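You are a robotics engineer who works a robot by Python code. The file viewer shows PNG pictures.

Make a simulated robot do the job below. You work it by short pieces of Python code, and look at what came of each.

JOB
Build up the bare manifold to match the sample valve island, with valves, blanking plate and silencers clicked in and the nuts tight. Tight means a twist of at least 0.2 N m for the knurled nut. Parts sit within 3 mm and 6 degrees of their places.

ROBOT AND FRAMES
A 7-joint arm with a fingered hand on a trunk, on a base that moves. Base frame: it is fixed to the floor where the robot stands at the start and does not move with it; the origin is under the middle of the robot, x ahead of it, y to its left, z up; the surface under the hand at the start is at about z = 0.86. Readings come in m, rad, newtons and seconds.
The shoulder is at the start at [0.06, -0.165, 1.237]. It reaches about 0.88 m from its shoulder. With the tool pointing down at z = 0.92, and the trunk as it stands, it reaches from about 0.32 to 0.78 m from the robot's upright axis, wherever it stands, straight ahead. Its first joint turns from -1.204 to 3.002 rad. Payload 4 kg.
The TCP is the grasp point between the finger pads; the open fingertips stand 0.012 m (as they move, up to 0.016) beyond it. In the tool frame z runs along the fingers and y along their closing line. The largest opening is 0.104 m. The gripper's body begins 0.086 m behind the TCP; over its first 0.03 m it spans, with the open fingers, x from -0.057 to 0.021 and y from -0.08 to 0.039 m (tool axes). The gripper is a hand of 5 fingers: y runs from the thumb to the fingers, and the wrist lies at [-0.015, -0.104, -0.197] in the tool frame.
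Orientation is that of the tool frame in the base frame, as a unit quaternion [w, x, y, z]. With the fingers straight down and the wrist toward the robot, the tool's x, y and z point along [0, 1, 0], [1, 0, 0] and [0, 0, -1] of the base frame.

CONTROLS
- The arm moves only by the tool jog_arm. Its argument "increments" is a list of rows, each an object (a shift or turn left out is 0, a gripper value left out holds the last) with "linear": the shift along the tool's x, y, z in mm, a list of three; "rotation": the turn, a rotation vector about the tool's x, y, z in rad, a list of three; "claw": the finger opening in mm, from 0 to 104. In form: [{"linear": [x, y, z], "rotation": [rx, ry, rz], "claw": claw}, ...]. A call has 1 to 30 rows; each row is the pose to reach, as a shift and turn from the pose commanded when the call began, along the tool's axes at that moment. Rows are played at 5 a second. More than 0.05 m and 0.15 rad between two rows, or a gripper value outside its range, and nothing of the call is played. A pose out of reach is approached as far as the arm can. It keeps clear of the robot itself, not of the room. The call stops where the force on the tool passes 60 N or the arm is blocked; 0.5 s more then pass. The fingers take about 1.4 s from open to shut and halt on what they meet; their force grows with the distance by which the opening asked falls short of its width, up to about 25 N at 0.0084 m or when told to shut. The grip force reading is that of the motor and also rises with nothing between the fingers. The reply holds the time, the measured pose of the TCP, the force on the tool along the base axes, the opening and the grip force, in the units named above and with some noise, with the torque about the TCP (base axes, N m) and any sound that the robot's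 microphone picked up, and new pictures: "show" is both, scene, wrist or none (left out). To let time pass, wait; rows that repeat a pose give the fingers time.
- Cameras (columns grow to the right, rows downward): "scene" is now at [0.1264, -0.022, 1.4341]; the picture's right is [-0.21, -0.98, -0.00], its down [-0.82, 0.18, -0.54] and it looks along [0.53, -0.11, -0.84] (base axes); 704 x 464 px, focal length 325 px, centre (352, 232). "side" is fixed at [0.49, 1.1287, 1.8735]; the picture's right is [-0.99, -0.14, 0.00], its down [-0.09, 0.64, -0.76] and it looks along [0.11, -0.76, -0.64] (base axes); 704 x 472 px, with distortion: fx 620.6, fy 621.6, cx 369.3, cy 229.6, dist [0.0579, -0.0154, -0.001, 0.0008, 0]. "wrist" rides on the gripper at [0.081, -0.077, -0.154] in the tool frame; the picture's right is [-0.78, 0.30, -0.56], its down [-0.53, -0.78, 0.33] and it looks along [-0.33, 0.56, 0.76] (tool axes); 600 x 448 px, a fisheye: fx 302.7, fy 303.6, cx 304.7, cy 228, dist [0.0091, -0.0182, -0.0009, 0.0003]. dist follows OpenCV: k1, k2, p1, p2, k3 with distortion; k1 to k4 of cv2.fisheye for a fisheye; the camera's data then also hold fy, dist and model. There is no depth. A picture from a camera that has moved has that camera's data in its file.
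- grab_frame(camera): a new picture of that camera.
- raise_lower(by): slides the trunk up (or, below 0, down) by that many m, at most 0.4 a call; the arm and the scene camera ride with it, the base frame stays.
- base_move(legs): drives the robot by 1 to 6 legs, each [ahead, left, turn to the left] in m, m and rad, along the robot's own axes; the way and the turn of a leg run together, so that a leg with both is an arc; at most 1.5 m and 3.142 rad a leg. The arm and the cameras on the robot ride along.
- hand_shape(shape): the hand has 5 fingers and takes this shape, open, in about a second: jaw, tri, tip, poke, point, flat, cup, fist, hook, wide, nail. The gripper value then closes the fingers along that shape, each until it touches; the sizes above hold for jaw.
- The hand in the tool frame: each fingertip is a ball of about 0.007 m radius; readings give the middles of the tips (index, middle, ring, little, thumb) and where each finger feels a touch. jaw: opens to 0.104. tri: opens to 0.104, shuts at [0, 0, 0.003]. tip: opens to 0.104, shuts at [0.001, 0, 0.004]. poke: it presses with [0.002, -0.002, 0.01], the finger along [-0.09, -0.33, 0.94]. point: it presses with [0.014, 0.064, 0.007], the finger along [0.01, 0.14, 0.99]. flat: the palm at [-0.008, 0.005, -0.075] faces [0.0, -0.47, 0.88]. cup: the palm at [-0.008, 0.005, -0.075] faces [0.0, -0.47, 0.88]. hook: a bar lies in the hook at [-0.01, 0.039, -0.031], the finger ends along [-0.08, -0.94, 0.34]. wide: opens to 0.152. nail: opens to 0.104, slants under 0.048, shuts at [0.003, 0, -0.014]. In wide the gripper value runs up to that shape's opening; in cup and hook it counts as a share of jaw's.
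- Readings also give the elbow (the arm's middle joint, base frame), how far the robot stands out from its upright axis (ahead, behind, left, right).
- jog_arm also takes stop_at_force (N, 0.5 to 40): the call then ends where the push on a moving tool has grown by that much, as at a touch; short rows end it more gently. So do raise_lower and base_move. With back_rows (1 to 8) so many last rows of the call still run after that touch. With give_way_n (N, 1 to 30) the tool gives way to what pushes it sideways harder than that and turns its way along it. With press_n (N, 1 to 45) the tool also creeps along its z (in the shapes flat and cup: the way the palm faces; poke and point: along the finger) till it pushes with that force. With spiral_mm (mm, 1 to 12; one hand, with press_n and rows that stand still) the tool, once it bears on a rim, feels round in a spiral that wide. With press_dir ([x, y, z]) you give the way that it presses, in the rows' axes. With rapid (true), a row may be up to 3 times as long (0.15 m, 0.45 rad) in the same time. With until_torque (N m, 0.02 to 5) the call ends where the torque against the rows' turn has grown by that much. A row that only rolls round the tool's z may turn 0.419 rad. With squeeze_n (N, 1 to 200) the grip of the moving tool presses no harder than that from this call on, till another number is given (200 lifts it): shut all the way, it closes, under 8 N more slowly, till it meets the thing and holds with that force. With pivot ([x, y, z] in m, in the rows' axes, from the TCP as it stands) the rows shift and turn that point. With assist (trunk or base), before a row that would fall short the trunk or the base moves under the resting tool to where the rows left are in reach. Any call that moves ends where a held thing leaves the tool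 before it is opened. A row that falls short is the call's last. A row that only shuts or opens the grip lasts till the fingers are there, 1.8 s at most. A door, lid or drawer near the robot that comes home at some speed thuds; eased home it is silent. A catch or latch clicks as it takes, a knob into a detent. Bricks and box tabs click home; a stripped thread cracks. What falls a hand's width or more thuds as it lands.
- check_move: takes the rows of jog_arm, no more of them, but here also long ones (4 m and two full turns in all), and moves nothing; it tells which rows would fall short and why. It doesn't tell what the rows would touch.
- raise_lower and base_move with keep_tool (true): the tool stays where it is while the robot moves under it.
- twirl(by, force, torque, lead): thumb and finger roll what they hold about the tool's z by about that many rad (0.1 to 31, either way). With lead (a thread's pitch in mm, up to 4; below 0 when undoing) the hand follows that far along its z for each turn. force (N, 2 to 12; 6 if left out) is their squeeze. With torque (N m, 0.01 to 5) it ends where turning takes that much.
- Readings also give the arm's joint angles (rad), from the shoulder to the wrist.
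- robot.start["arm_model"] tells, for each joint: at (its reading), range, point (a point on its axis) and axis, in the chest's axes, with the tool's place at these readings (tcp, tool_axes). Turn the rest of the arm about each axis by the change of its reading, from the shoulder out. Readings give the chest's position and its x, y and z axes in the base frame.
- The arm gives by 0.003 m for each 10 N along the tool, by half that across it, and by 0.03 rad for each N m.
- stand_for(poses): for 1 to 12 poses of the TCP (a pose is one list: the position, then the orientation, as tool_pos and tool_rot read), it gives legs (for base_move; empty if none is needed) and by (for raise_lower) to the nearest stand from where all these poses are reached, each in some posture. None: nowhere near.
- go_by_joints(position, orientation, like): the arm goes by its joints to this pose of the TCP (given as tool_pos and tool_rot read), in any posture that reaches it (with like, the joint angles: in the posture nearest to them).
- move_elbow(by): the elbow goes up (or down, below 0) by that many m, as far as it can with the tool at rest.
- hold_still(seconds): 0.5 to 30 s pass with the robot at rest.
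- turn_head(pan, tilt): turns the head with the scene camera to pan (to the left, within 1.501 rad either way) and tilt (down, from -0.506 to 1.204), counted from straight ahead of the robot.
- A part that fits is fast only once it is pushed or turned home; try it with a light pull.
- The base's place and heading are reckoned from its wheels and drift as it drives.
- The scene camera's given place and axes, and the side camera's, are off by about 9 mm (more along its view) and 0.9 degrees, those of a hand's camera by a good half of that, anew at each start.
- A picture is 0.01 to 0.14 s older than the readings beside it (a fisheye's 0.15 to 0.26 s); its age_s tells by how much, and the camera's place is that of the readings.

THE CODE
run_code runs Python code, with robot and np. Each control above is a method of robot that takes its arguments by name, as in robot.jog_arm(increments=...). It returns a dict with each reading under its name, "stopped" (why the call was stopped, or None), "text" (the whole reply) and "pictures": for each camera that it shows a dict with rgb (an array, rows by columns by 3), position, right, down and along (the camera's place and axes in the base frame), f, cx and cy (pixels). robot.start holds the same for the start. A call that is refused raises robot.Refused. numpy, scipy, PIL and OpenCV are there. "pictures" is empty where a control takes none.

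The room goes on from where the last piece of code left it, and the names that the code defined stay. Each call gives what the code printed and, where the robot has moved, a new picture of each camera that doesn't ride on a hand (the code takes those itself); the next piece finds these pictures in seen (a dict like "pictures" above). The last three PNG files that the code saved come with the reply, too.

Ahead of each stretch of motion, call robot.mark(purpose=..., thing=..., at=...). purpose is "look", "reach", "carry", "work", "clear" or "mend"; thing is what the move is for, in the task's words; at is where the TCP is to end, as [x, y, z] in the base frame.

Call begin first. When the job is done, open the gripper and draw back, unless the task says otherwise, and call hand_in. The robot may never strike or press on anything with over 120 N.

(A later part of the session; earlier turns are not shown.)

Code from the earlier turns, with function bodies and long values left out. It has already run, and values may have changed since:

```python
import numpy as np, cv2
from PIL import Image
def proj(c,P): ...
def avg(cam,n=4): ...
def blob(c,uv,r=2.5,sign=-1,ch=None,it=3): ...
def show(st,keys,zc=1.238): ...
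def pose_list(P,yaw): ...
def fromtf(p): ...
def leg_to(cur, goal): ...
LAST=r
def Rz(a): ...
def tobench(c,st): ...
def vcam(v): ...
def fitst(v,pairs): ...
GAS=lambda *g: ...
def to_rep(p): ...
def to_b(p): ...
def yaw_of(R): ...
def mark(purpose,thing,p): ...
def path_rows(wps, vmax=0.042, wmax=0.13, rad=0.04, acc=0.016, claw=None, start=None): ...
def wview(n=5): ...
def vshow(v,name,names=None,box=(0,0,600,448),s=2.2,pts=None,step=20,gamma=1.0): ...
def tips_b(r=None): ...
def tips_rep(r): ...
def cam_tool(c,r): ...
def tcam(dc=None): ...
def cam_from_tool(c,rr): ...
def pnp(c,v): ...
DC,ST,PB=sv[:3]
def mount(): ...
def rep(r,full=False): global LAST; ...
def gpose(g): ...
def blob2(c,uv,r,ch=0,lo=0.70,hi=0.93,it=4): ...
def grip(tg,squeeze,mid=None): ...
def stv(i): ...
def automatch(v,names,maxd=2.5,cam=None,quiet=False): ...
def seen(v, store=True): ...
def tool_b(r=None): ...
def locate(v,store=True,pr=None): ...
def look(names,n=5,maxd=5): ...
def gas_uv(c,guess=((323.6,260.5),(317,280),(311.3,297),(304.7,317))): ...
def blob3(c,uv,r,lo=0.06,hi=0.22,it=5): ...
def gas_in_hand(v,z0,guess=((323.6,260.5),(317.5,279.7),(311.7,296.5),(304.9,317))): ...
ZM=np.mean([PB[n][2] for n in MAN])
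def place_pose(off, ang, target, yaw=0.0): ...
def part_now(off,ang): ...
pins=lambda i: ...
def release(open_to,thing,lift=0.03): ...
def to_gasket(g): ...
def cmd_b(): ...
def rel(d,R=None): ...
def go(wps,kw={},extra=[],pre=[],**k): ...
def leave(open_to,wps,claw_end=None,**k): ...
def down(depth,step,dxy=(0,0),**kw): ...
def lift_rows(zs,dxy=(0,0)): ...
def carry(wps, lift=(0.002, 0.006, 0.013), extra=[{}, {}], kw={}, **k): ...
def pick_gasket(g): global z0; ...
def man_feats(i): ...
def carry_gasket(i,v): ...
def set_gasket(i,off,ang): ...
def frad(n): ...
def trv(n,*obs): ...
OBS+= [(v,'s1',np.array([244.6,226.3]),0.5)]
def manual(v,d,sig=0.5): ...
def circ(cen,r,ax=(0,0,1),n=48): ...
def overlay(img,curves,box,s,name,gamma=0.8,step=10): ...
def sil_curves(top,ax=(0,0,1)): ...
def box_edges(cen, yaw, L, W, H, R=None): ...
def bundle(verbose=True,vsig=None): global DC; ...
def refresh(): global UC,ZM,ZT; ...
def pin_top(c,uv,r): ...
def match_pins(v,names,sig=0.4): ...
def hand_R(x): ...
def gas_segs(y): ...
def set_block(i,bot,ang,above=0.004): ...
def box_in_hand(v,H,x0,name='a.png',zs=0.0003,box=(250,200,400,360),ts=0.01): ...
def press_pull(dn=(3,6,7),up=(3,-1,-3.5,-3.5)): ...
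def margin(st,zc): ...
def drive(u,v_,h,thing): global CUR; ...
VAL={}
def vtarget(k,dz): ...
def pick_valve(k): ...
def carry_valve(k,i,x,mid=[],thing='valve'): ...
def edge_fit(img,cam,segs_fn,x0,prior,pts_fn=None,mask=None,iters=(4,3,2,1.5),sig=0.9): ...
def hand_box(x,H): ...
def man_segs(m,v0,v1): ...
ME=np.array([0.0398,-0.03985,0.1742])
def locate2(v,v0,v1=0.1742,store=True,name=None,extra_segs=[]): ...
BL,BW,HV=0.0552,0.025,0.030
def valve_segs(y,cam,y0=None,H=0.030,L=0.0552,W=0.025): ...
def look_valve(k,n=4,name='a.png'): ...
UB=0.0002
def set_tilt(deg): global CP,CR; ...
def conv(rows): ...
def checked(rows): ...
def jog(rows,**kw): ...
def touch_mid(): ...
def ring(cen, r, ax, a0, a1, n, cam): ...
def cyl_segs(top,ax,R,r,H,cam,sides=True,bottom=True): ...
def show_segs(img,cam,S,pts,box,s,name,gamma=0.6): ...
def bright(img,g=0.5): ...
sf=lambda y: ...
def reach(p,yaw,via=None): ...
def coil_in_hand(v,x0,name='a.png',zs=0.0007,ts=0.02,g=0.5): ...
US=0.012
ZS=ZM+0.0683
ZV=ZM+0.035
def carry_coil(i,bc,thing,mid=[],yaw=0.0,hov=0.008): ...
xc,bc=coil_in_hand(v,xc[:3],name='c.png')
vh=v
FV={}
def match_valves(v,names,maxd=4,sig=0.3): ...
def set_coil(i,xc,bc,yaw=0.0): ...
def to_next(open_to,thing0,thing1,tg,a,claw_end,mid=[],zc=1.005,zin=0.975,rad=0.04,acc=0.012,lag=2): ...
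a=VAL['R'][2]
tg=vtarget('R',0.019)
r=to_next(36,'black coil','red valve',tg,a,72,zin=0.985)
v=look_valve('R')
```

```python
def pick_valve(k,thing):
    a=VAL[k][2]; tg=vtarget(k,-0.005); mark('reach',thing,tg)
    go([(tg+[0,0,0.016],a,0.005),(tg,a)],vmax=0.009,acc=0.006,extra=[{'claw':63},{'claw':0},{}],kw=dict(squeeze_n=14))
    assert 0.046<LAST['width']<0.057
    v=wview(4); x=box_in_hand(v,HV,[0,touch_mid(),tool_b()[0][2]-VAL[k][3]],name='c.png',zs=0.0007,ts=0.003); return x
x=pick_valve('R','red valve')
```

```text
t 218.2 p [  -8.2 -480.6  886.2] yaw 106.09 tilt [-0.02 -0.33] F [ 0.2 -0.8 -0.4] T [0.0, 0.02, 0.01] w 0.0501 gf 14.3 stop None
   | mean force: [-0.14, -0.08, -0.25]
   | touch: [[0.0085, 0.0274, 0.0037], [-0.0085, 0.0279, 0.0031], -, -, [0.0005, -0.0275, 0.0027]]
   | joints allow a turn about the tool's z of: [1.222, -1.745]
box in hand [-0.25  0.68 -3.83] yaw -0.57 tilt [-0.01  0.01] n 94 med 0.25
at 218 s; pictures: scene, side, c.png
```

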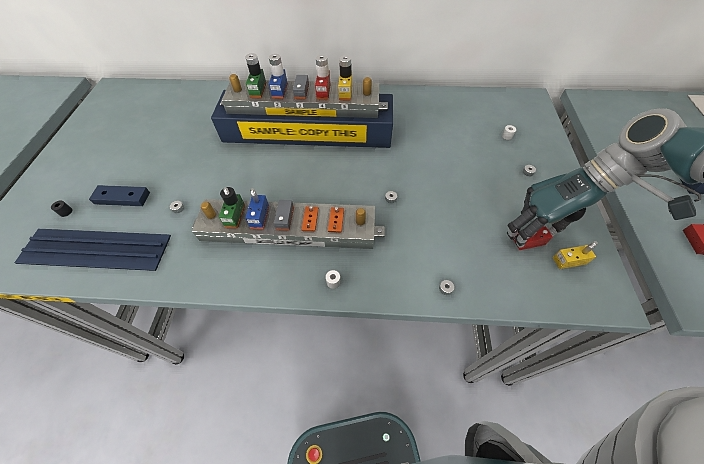

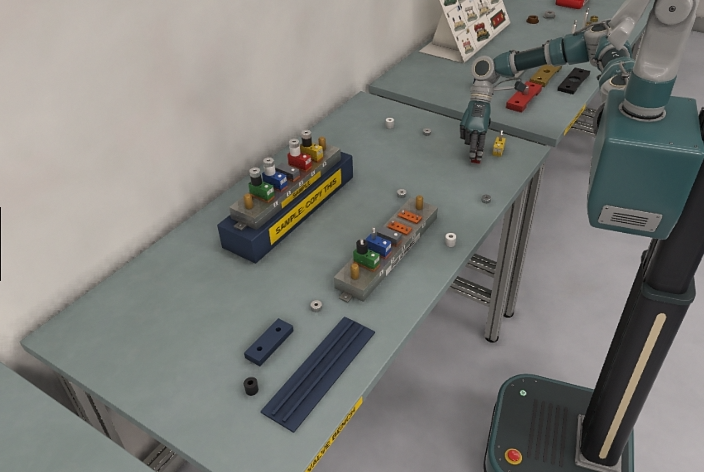

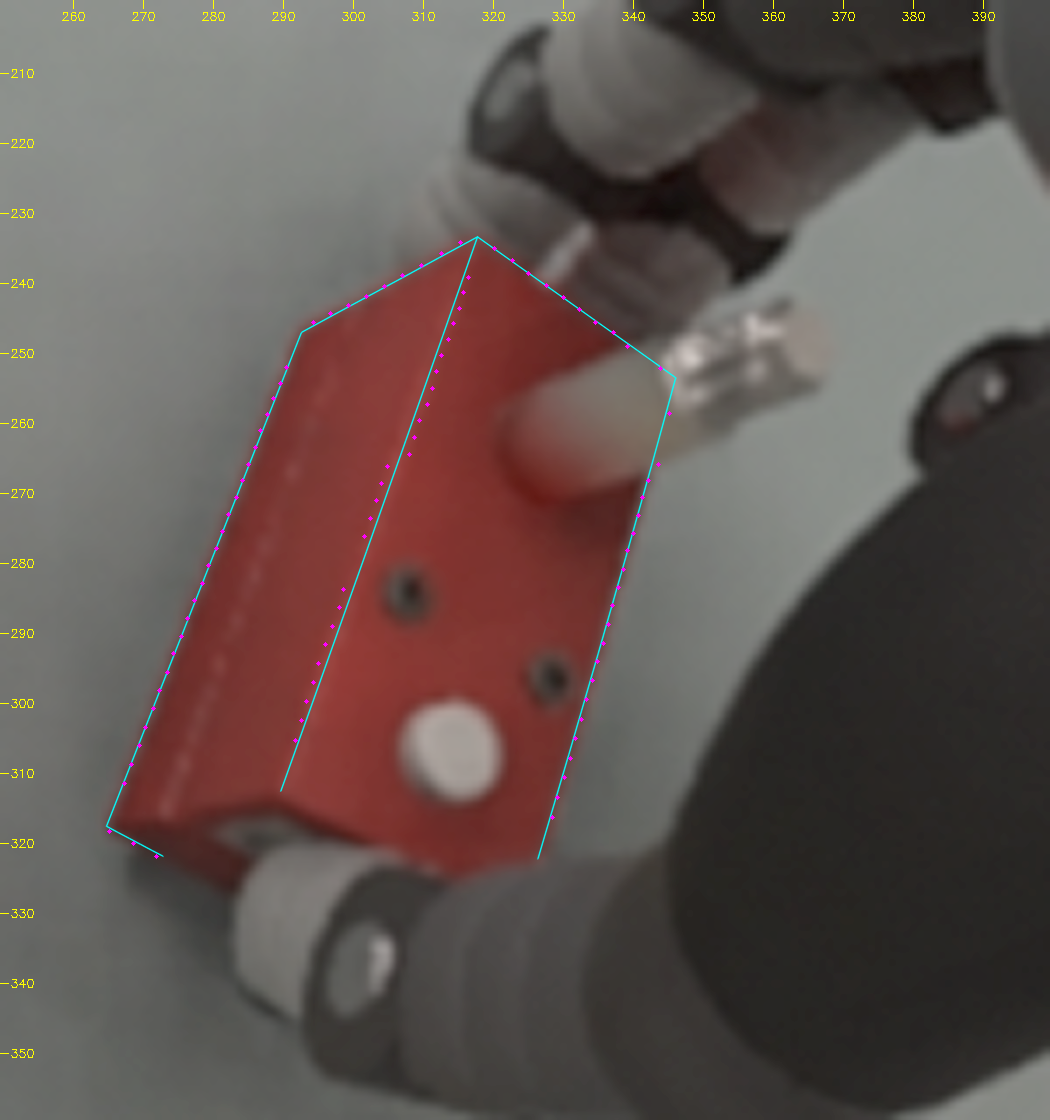

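```python
def carry_valve(i,x,mid=[],thing='valve',zc=0.99):
    p,R=tool_b(); bot=x[:3]+[0,0,HV]; tp,tR=place_pose(bot,x[3],(UB,stv(i),ZM+0.0135+0.008))
    mark('carry',thing,tp-[0,0,0.0165])
    carry([(np.r_[p[:2],zc],yaw_of(R),0.035)]+mid+[(np.r_[tp[:2]+[0,-0.04],zc],tR,0.02),(np.r_[tp[:2],zc-0.01],tR,0.015),(tp,tR)],acc=0.012,lift=(0.003,0.009))
    assert not LAST['stopped']
    return wview(5)
v=carry_valve(4,x,thing='red valve')
x=box_in_hand(v,HV,x,name='c.png',zs=0.0004,ts=0.01)
c=vcam(v); Image.fromarray(c['rgb']).resize((1200,896)).save('b.png')
names=['va1','vb1','vd1','va2','vb2','vd2','q5r','q5f','q4r','q4f','nA','g50','g51','g52','g53']
_=overlay(c,[proj(c,circ(PB[n],0.002)) for n in names]+[proj(c,np.linspace(a_,b_,15)) for a_,b_ in man_segs(ME,-0.17,0.1742)],(40,80,400,400),3.4,'a.png',gamma=0.7,step=20)
```

```text
t 223.3 p [ -0.2 -49.2 942.1] yaw 0.51 tilt [ 0.04 -0.04] F [ 0.8 -0.3 -1.1] T [0.02, -0.02, 0.02] w 0.0494 gf 13.6 stop None
   | mean force: [-0.19, 0.37, -1.11]
   | touch: [[0.0089, 0.0285, 0.0045], [-0.0078, 0.0282, 0.005], -, -, [0.0, -0.0284, 0.0035]]
   | joints allow a turn about the tool's z of: [1.396, -4.363]
box in hand [-0.27  0.33 -3.96] yaw -0.08 tilt [-0.07  0.72] n 92 med 0.15
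at 223 s; pictures: scene, side, c.png, b.png, a.png
```

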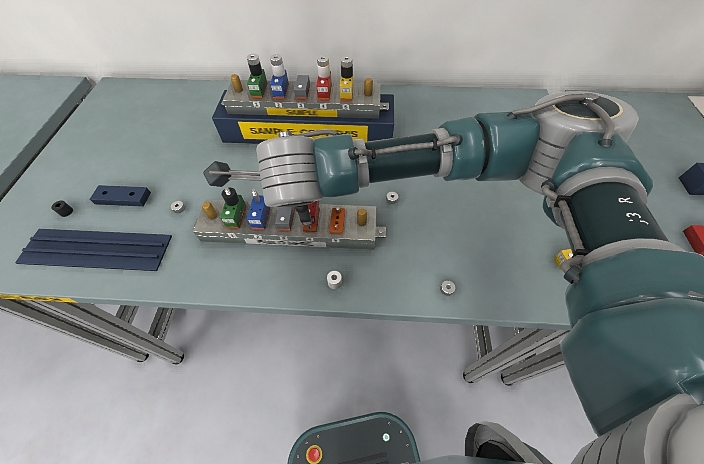

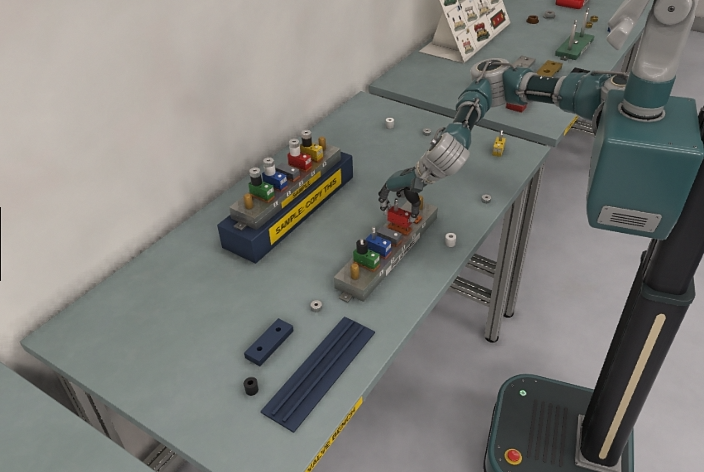

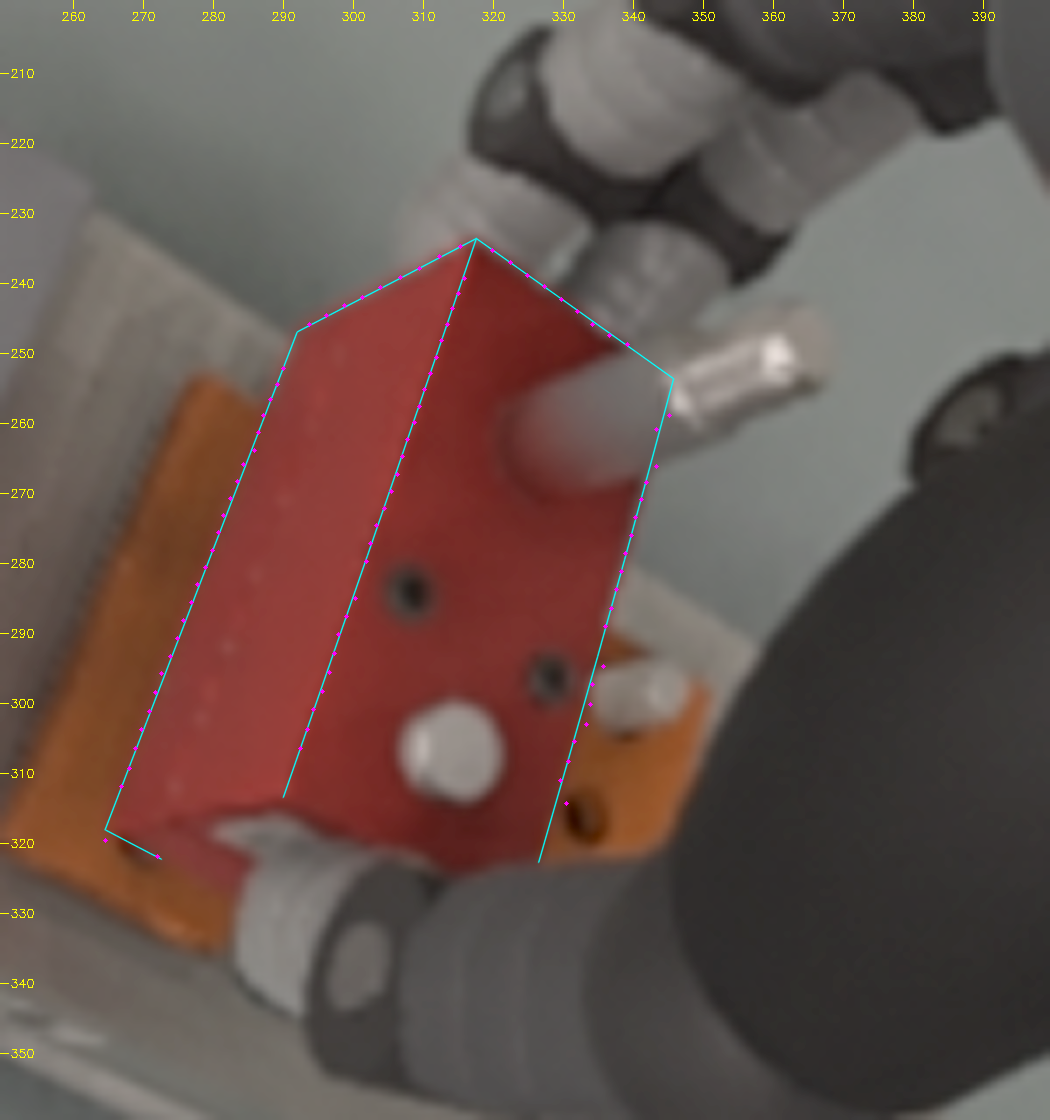

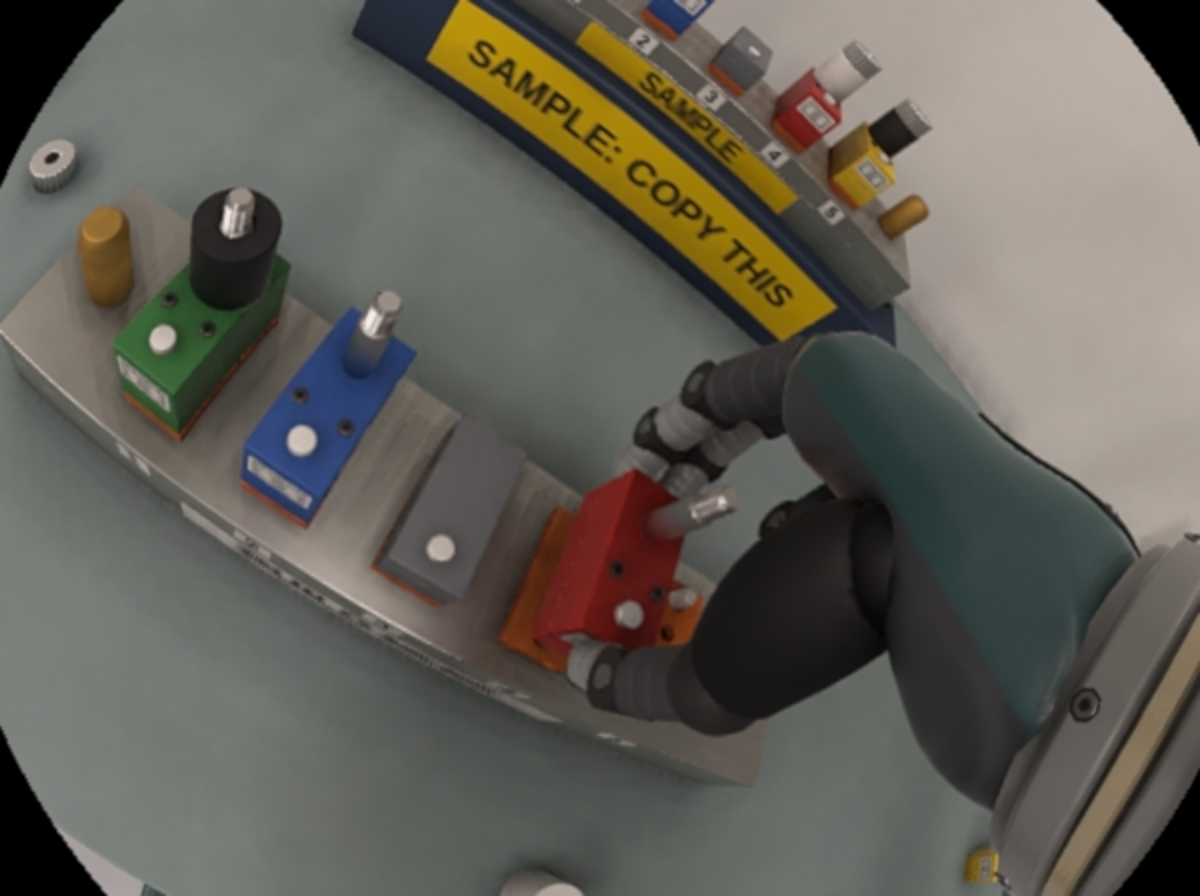

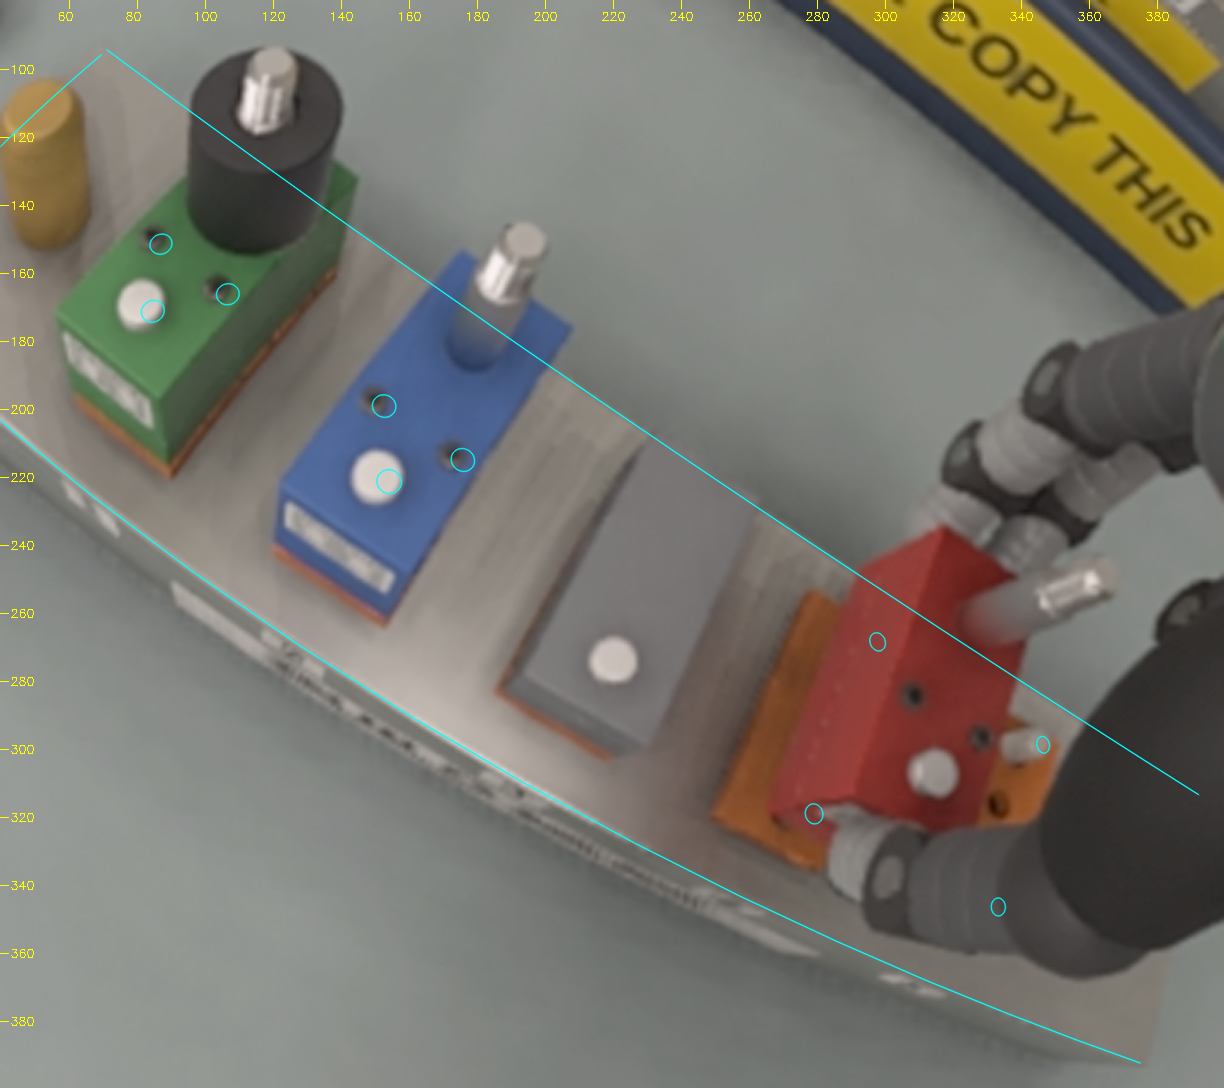

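```python
match_valves(v,['va1','vb1','vd1','va2','vb2','vd2'],maxd=6)
match_pins(v,['q5r'])
print(np.round(ME,4))
def seg_u(u,v0,v1): return (np.array([u,v0,ZM]),np.array([u,v1,ZM]))
def locate3(v,segs,name=None,box=(40,80,400,400)):
    global man_segs
    keep=man_segs; man_segs=lambda m,a,b:[]
    try: p,R=locate2(v,0,0,extra_segs=segs)
    finally: man_segs=keep
    if name:
        c=vcam(v); ob=[o for o in OBS if o[0]==v]
        overlay(c,[proj(c,np.linspace(a_,b_,12)) for a_,b_ in segs]+[proj(c,circ(PB[o[1]],0.0015)) for o in ob],box,3.4,name,gamma=0.7,step=20)
    return p,R
uF,uR=sorted(ME[:2])
locate3(v,[seg_u(uF,-0.12,0.0),seg_u(uF,0.0,0.12),seg_u(uR,0.012,0.035),seg_u(uR,-0.045,-0.025)],name='a.png')
bot=x[:3]+hand_R(x)@[0,0,HV]; print(bot,part_now(bot,x[3]),'target',UB,stv(4))
```

```text
W62 seen [  0.6 -50.6 941.6] yaw 0.66 tilt [-0.01 -0.13] n 6 rms 0.45 d [ 0.9  0.7  1.9  0.4 -0.1 -3.2]
{'va1': [0.9, -0.1], 'vb1': [0.3, -0.4], 'vd1': [-0.9, 0.2], 'va2': [0.3, 0.0], 'vb2': [-0.1, -0.0], 'vd2': [-0.6, 0.3]}
W62 seen [ -0.1 -50.8 942.9] yaw 0.57 tilt [ 0.04 -0.29] n 7 rms 0.48 d [ 1.   0.6  0.6 -0.8  3.1 -3.3]
{'q5r': [343.8, 297.5]}
[ 0.0398 -0.0398  0.1742]
W62 seen2 [  0.2 -50.8 942.4] yaw 0.58 tilt [ 0.05 -0.27] edge 0.28 n 109 pts 0.48 d [ 0.9  0.6  1.2 -0.3  2.9 -3.2]
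[0.0001 0.0004 0.026 ] (array([ 0.0006, -0.0508,  0.9164]), np.float64(0.4937549911583973)) target 0.0002 -0.04987693554239805
at 223 s; pictures: a.png
```

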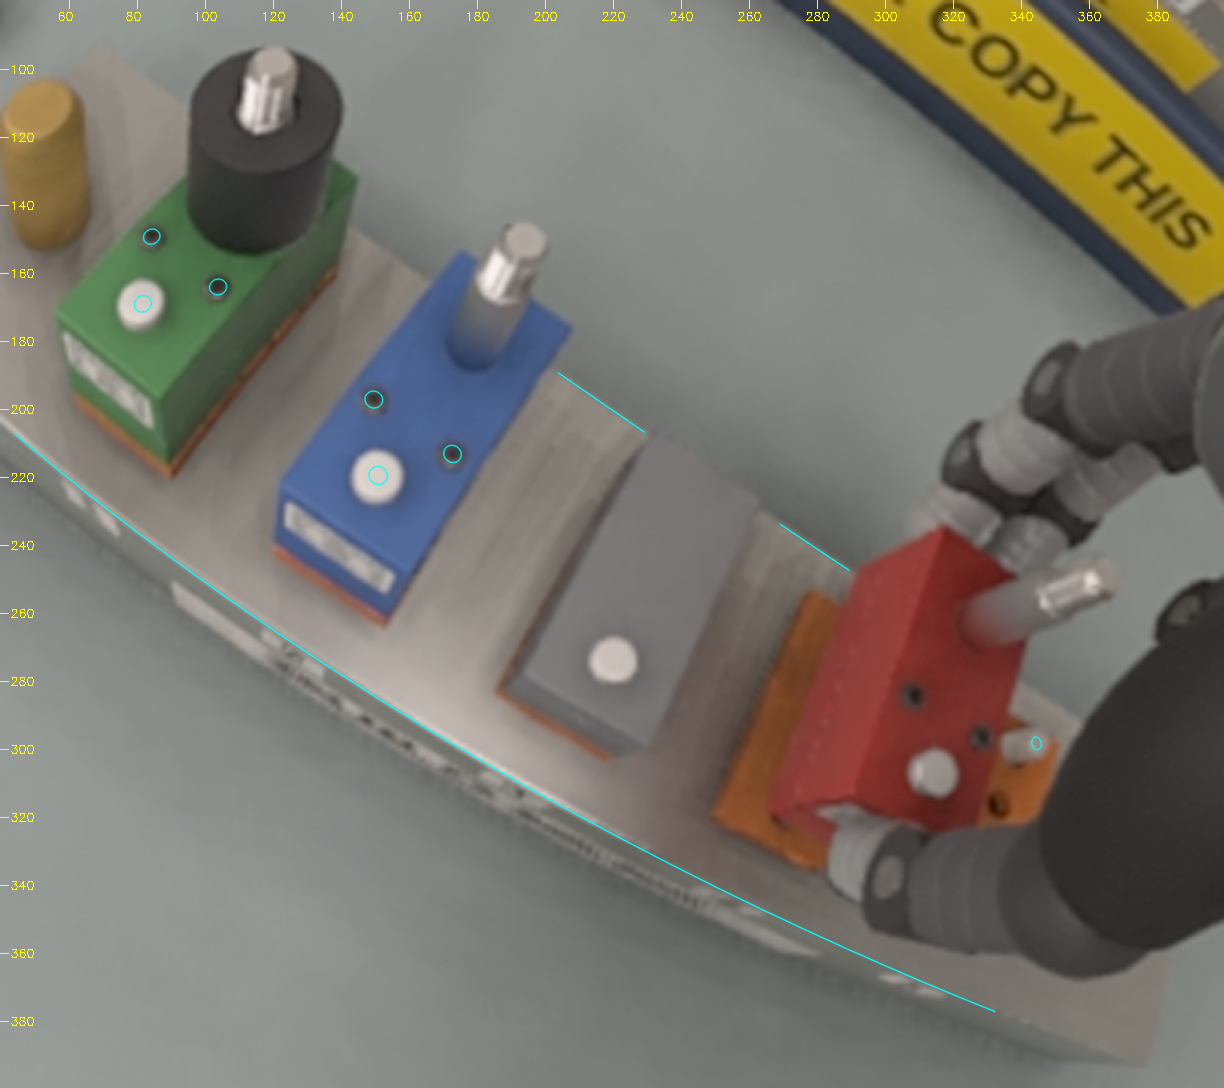

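```python
def press_check(thing,i):
    mark('work',thing,(UB,stv(i),ZM+0.030))
    r=jog([{'linear':[0,0,z]} for z in (3,5.5,7,7)]); sn='snap' in r['text']
    if sn: r=jog([{'linear':[0,0,-z]} for z in (4,7,8.5,9,9)])
    return sn
h=set_block(4,bot,x[3],above=0.003)
if h<8: print(press_check('red valve',4))
Image.fromarray(avg('wrist',2)['rgb']).resize((1200,896)).save('a.png')
```

```text
t 225.6 p [  0.  -49.  927.8] yaw 0.12 tilt [-0.04 -0.13] F [-0.4  1.3 -0.3] T [-0.03, 0.01, 0.0] w 0.0494 gf 14.7 stop stopped in row 7: the force on the tool changed by as much as was asked; the commanded pose now lies on the row's line, as far along as the tool got
   | touch: [[0.0094, 0.0284, 0.0042], [-0.0077, 0.027, 0.0038], -, -, [0.0018, -0.0284, 0.0026]]
   | joints allow a turn about the tool's z of: [1.396, -4.363]
   | stopped in row 7: the force on the tool changed by as much as was asked; the commanded pose now lies on the row's line, as far along as the tool got
bottom over manifold 6.492507703748762
t 226.6 p [ -0.3 -49.2 925.6] yaw 0.23 tilt [0.21 0.07] F [-0.7  0.  10.1] T [-0.01, 0.04, -0.01] w 0.0499 gf 14.2 stop None
   | touch: [[0.0097, 0.0279, 0.0036], [-0.0073, 0.0288, 0.0031], -, -, [0.0006, -0.0283, 0.0032]]
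   | joints allow a turn about the tool's z of: [1.396, -4.363]
   | heard: snap
t 227.6 p [ -0.  -48.6 927. ] yaw 0.07 tilt [-0.07 -0.12] F [-0.2 -1.  -3.4] T [-0.01, 0.02, 0.0] w 0.0497 gf 14.4 stop None
   | touch: [[0.009, 0.0278, 0.0037], [-0.0087, 0.0267, 0.0041], -, -, [0.0001, -0.0276, 0.0031]]
   | joints allow a turn about the tool's z of: [1.396, -4.363]
True
at 228 s; pictures: scene, side, a.png
```

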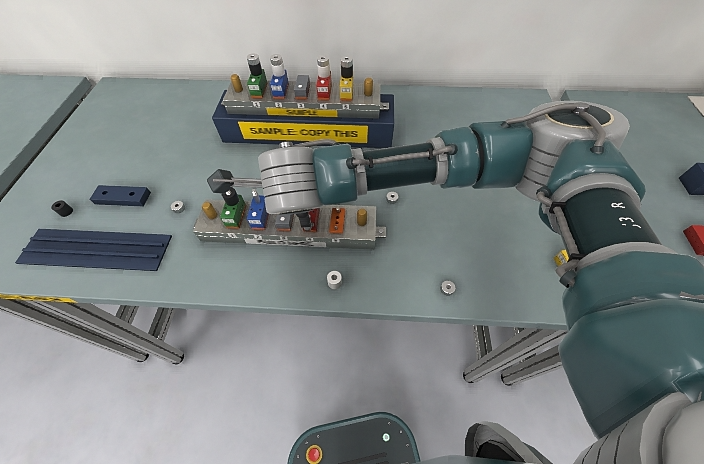

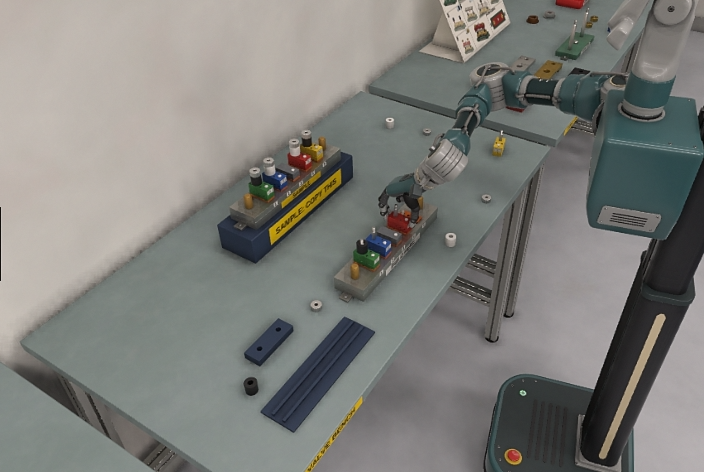

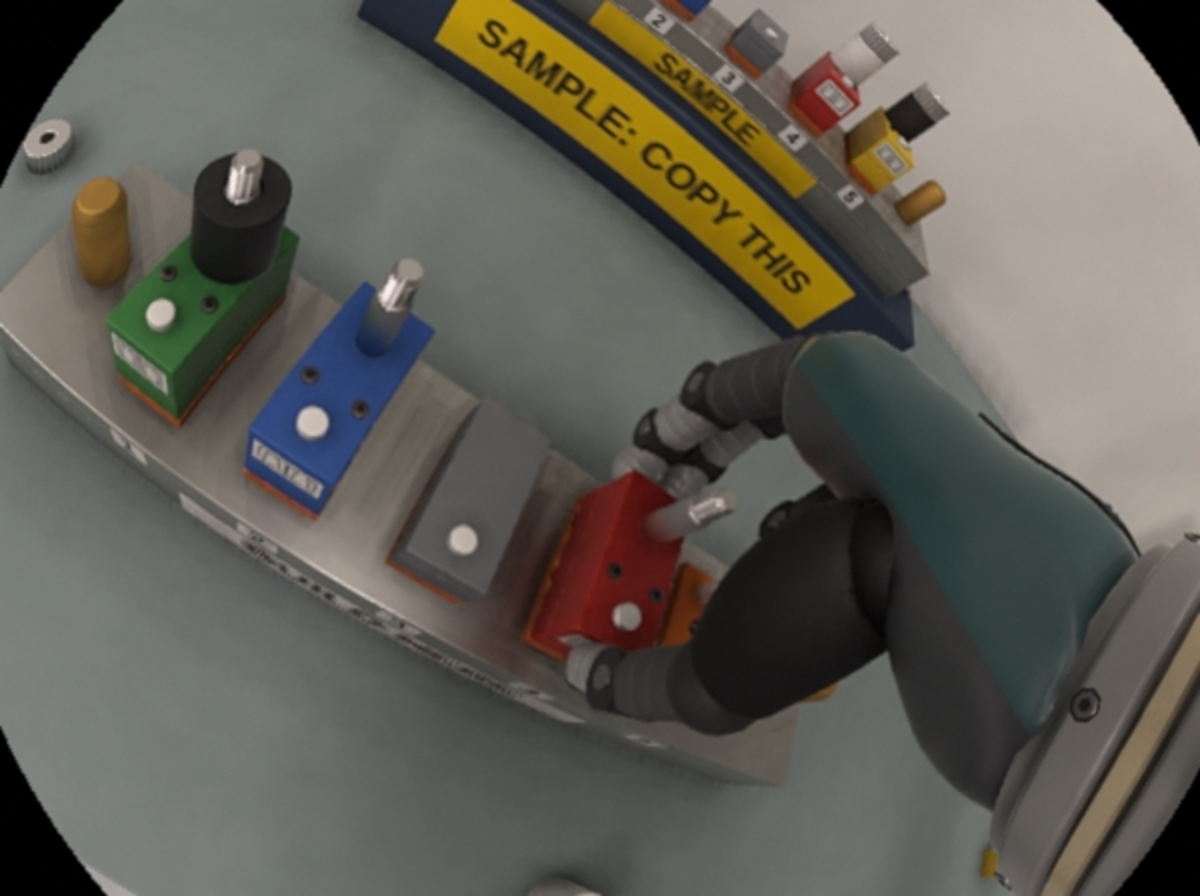

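```python
a=VAL['Y'][2]; tg=vtarget('Y',0.019)
r=to_next(66,'red valve','yellow valve',tg,a,72,zc=1.0,zin=0.975)
v=look_valve('Y')
```

```text
21
t 232.8 p [ -45.4 -550.1  908.7] yaw -76.36 tilt [0.19 0.19] F [ 0.4 -0.4 -0.2] T [0.02, 0.01, 0.0] w 0.0737 gf 0.1 stop None
   | mean force: [-0.13, 0.09, 0.16]
   | joints allow a turn about the tool's z of: [1.047, -1.396]
Y offset [ 0.9 -0.3  6.5  0.6] e 0.29 n 110 hand [ -44.9 -550.3  908. ]
at 233 s; pictures: scene, side, a.png
```

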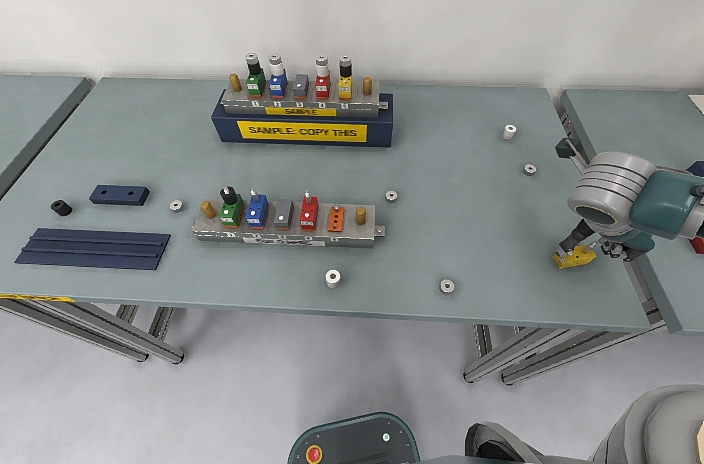

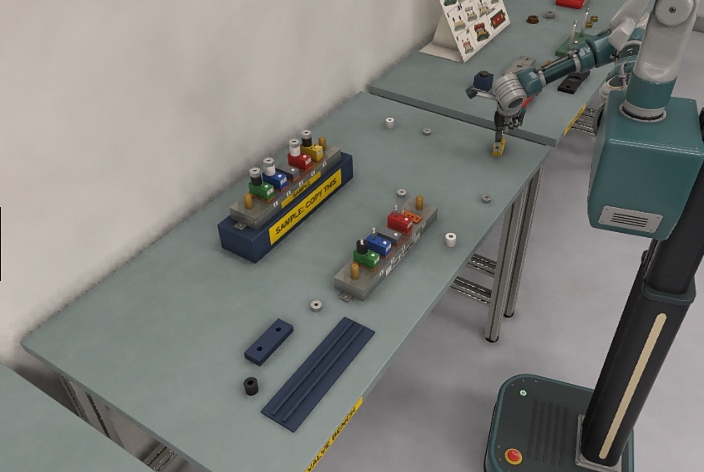

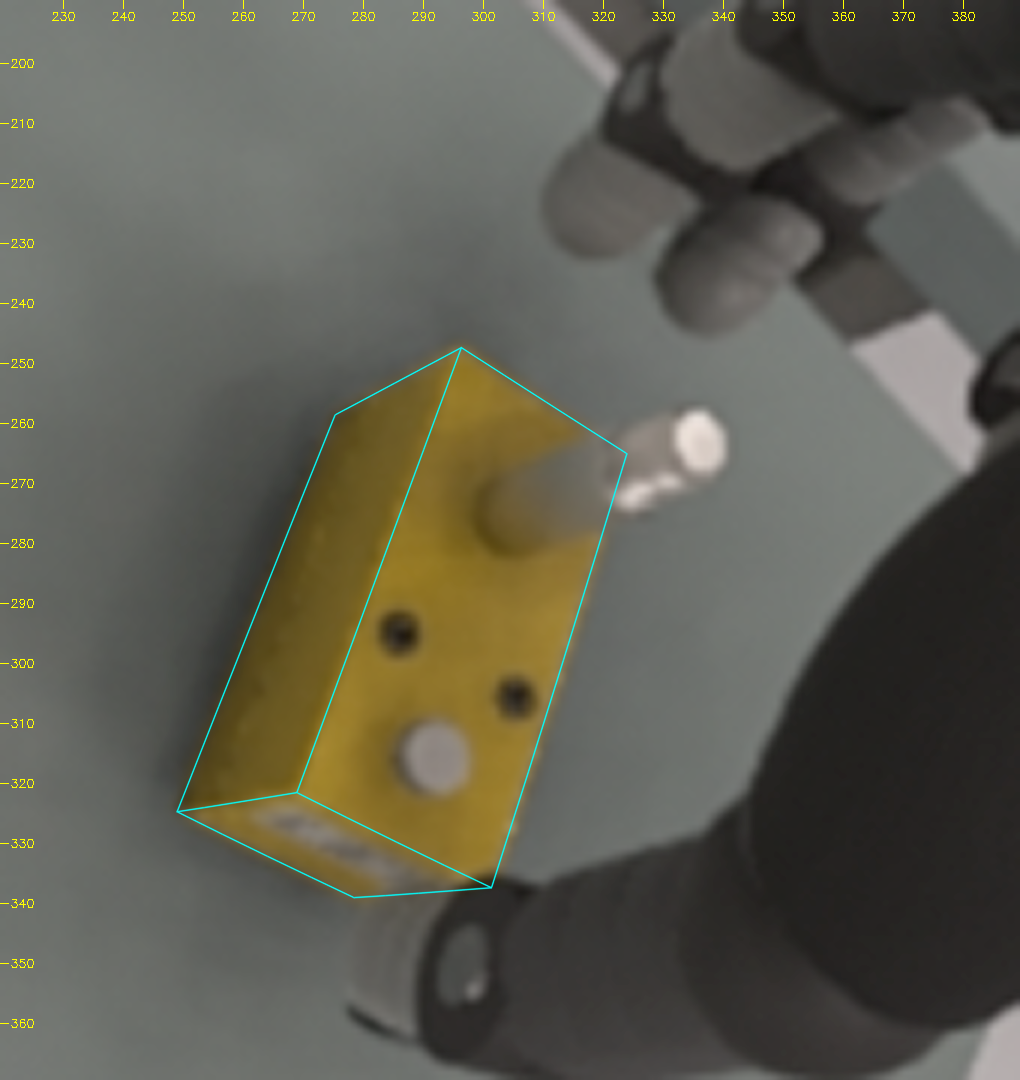

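```python
x=pick_valve('Y','yellow valve')
assert abs(x[0])<0.003 and abs(x[3])<0.06
v=carry_valve(5,x,thing='yellow valve')
x=box_in_hand(v,HV,x,name='c.png',zs=0.0004,ts=0.01)
c=vcam(v); Image.fromarray(c['rgb']).resize((1200,896)).save('b.png')
match_valves(v,['va4','vb4','vd4','va2','vb2','vd2'],maxd=6)
locate3(v,[seg_u(uF,-0.17,-0.05),seg_u(uF,-0.05,0.07),seg_u(uR,0.012,0.03),seg_u(uR,-0.035,-0.02)],name='a.png')
bot=x[:3]+hand_R(x)@[0,0,HV]; print(bot,part_now(bot,x[3]),'target',UB,stv(5))
```

```text
t 235.6 p [ -45.1 -552.2  885.1] yaw -76.41 tilt [0.2  0.15] F [-0.6  0.7 -0.8] T [-0.01, -0.01, -0.01] w 0.0514 gf 13.7 stop None
   | mean force: [-0.06, 0.25, 0.03]
   | touch: [[0.008, 0.0258, 0.0035], [-0.0088, 0.0258, 0.0036], -, -, [-0.0006, -0.0309, 0.003]]
   | joints allow a turn about the tool's z of: [1.047, -1.571]
box in hand [ 0.19 -3.19 -4.44] yaw 0.42 tilt [-0.01 -0.08] n 89 med 0.25
t 240.2 p [  2.6 -99.4 940.7] yaw -0.29 tilt [-0.18  0.03] F [ 0.6 -0.4 -1.7] T [0.03, -0.01, -0.02] w 0.049 gf 14.0 stop None
   | mean force: [-0.15, 0.04, -1.24]
   | touch: [[0.0084, 0.0251, 0.0049], [-0.0093, 0.0248, 0.0039], -, -, [0.0003, -0.0314, 0.0029]]
   | joints allow a turn about the tool's z of: [1.396, -4.363]
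box in hand [-0.02 -2.62 -4.68] yaw 0.77 tilt [-0.12  1.32] n 93 med 0.21
W65 seen [  1.1 -99.5 940.9] yaw -0.30 tilt [-0.19  0.04] n 6 rms 0.32 d [ 0.9  0.3 -0.  -0.1 -0.2  0.1]
{'va4': [0.1, -0.1], 'vb4': [0.1, -0.1], 'vd4': [-0.5, 0.3], 'va2': [0.2, 0.1], 'vb2': [0.1, -0.0], 'vd2': [-0.9, -0.0]}
W65 seen2 [  1.2 -99.6 940.6] yaw -0.29 tilt [-0.2   0.07] edge 0.22 n 115 pts 0.30 d [ 0.9  0.3  0.3  0.  -0.7  0.3]
[ 0.0007 -0.0026  0.0253] (array([-0.0014, -0.0989,  0.9153]), np.float64(0.47546502119629147)) target 0.0002 -0.09975925412153075
at 240 s; pictures: scene, side, c.png, b.png, a.png
```

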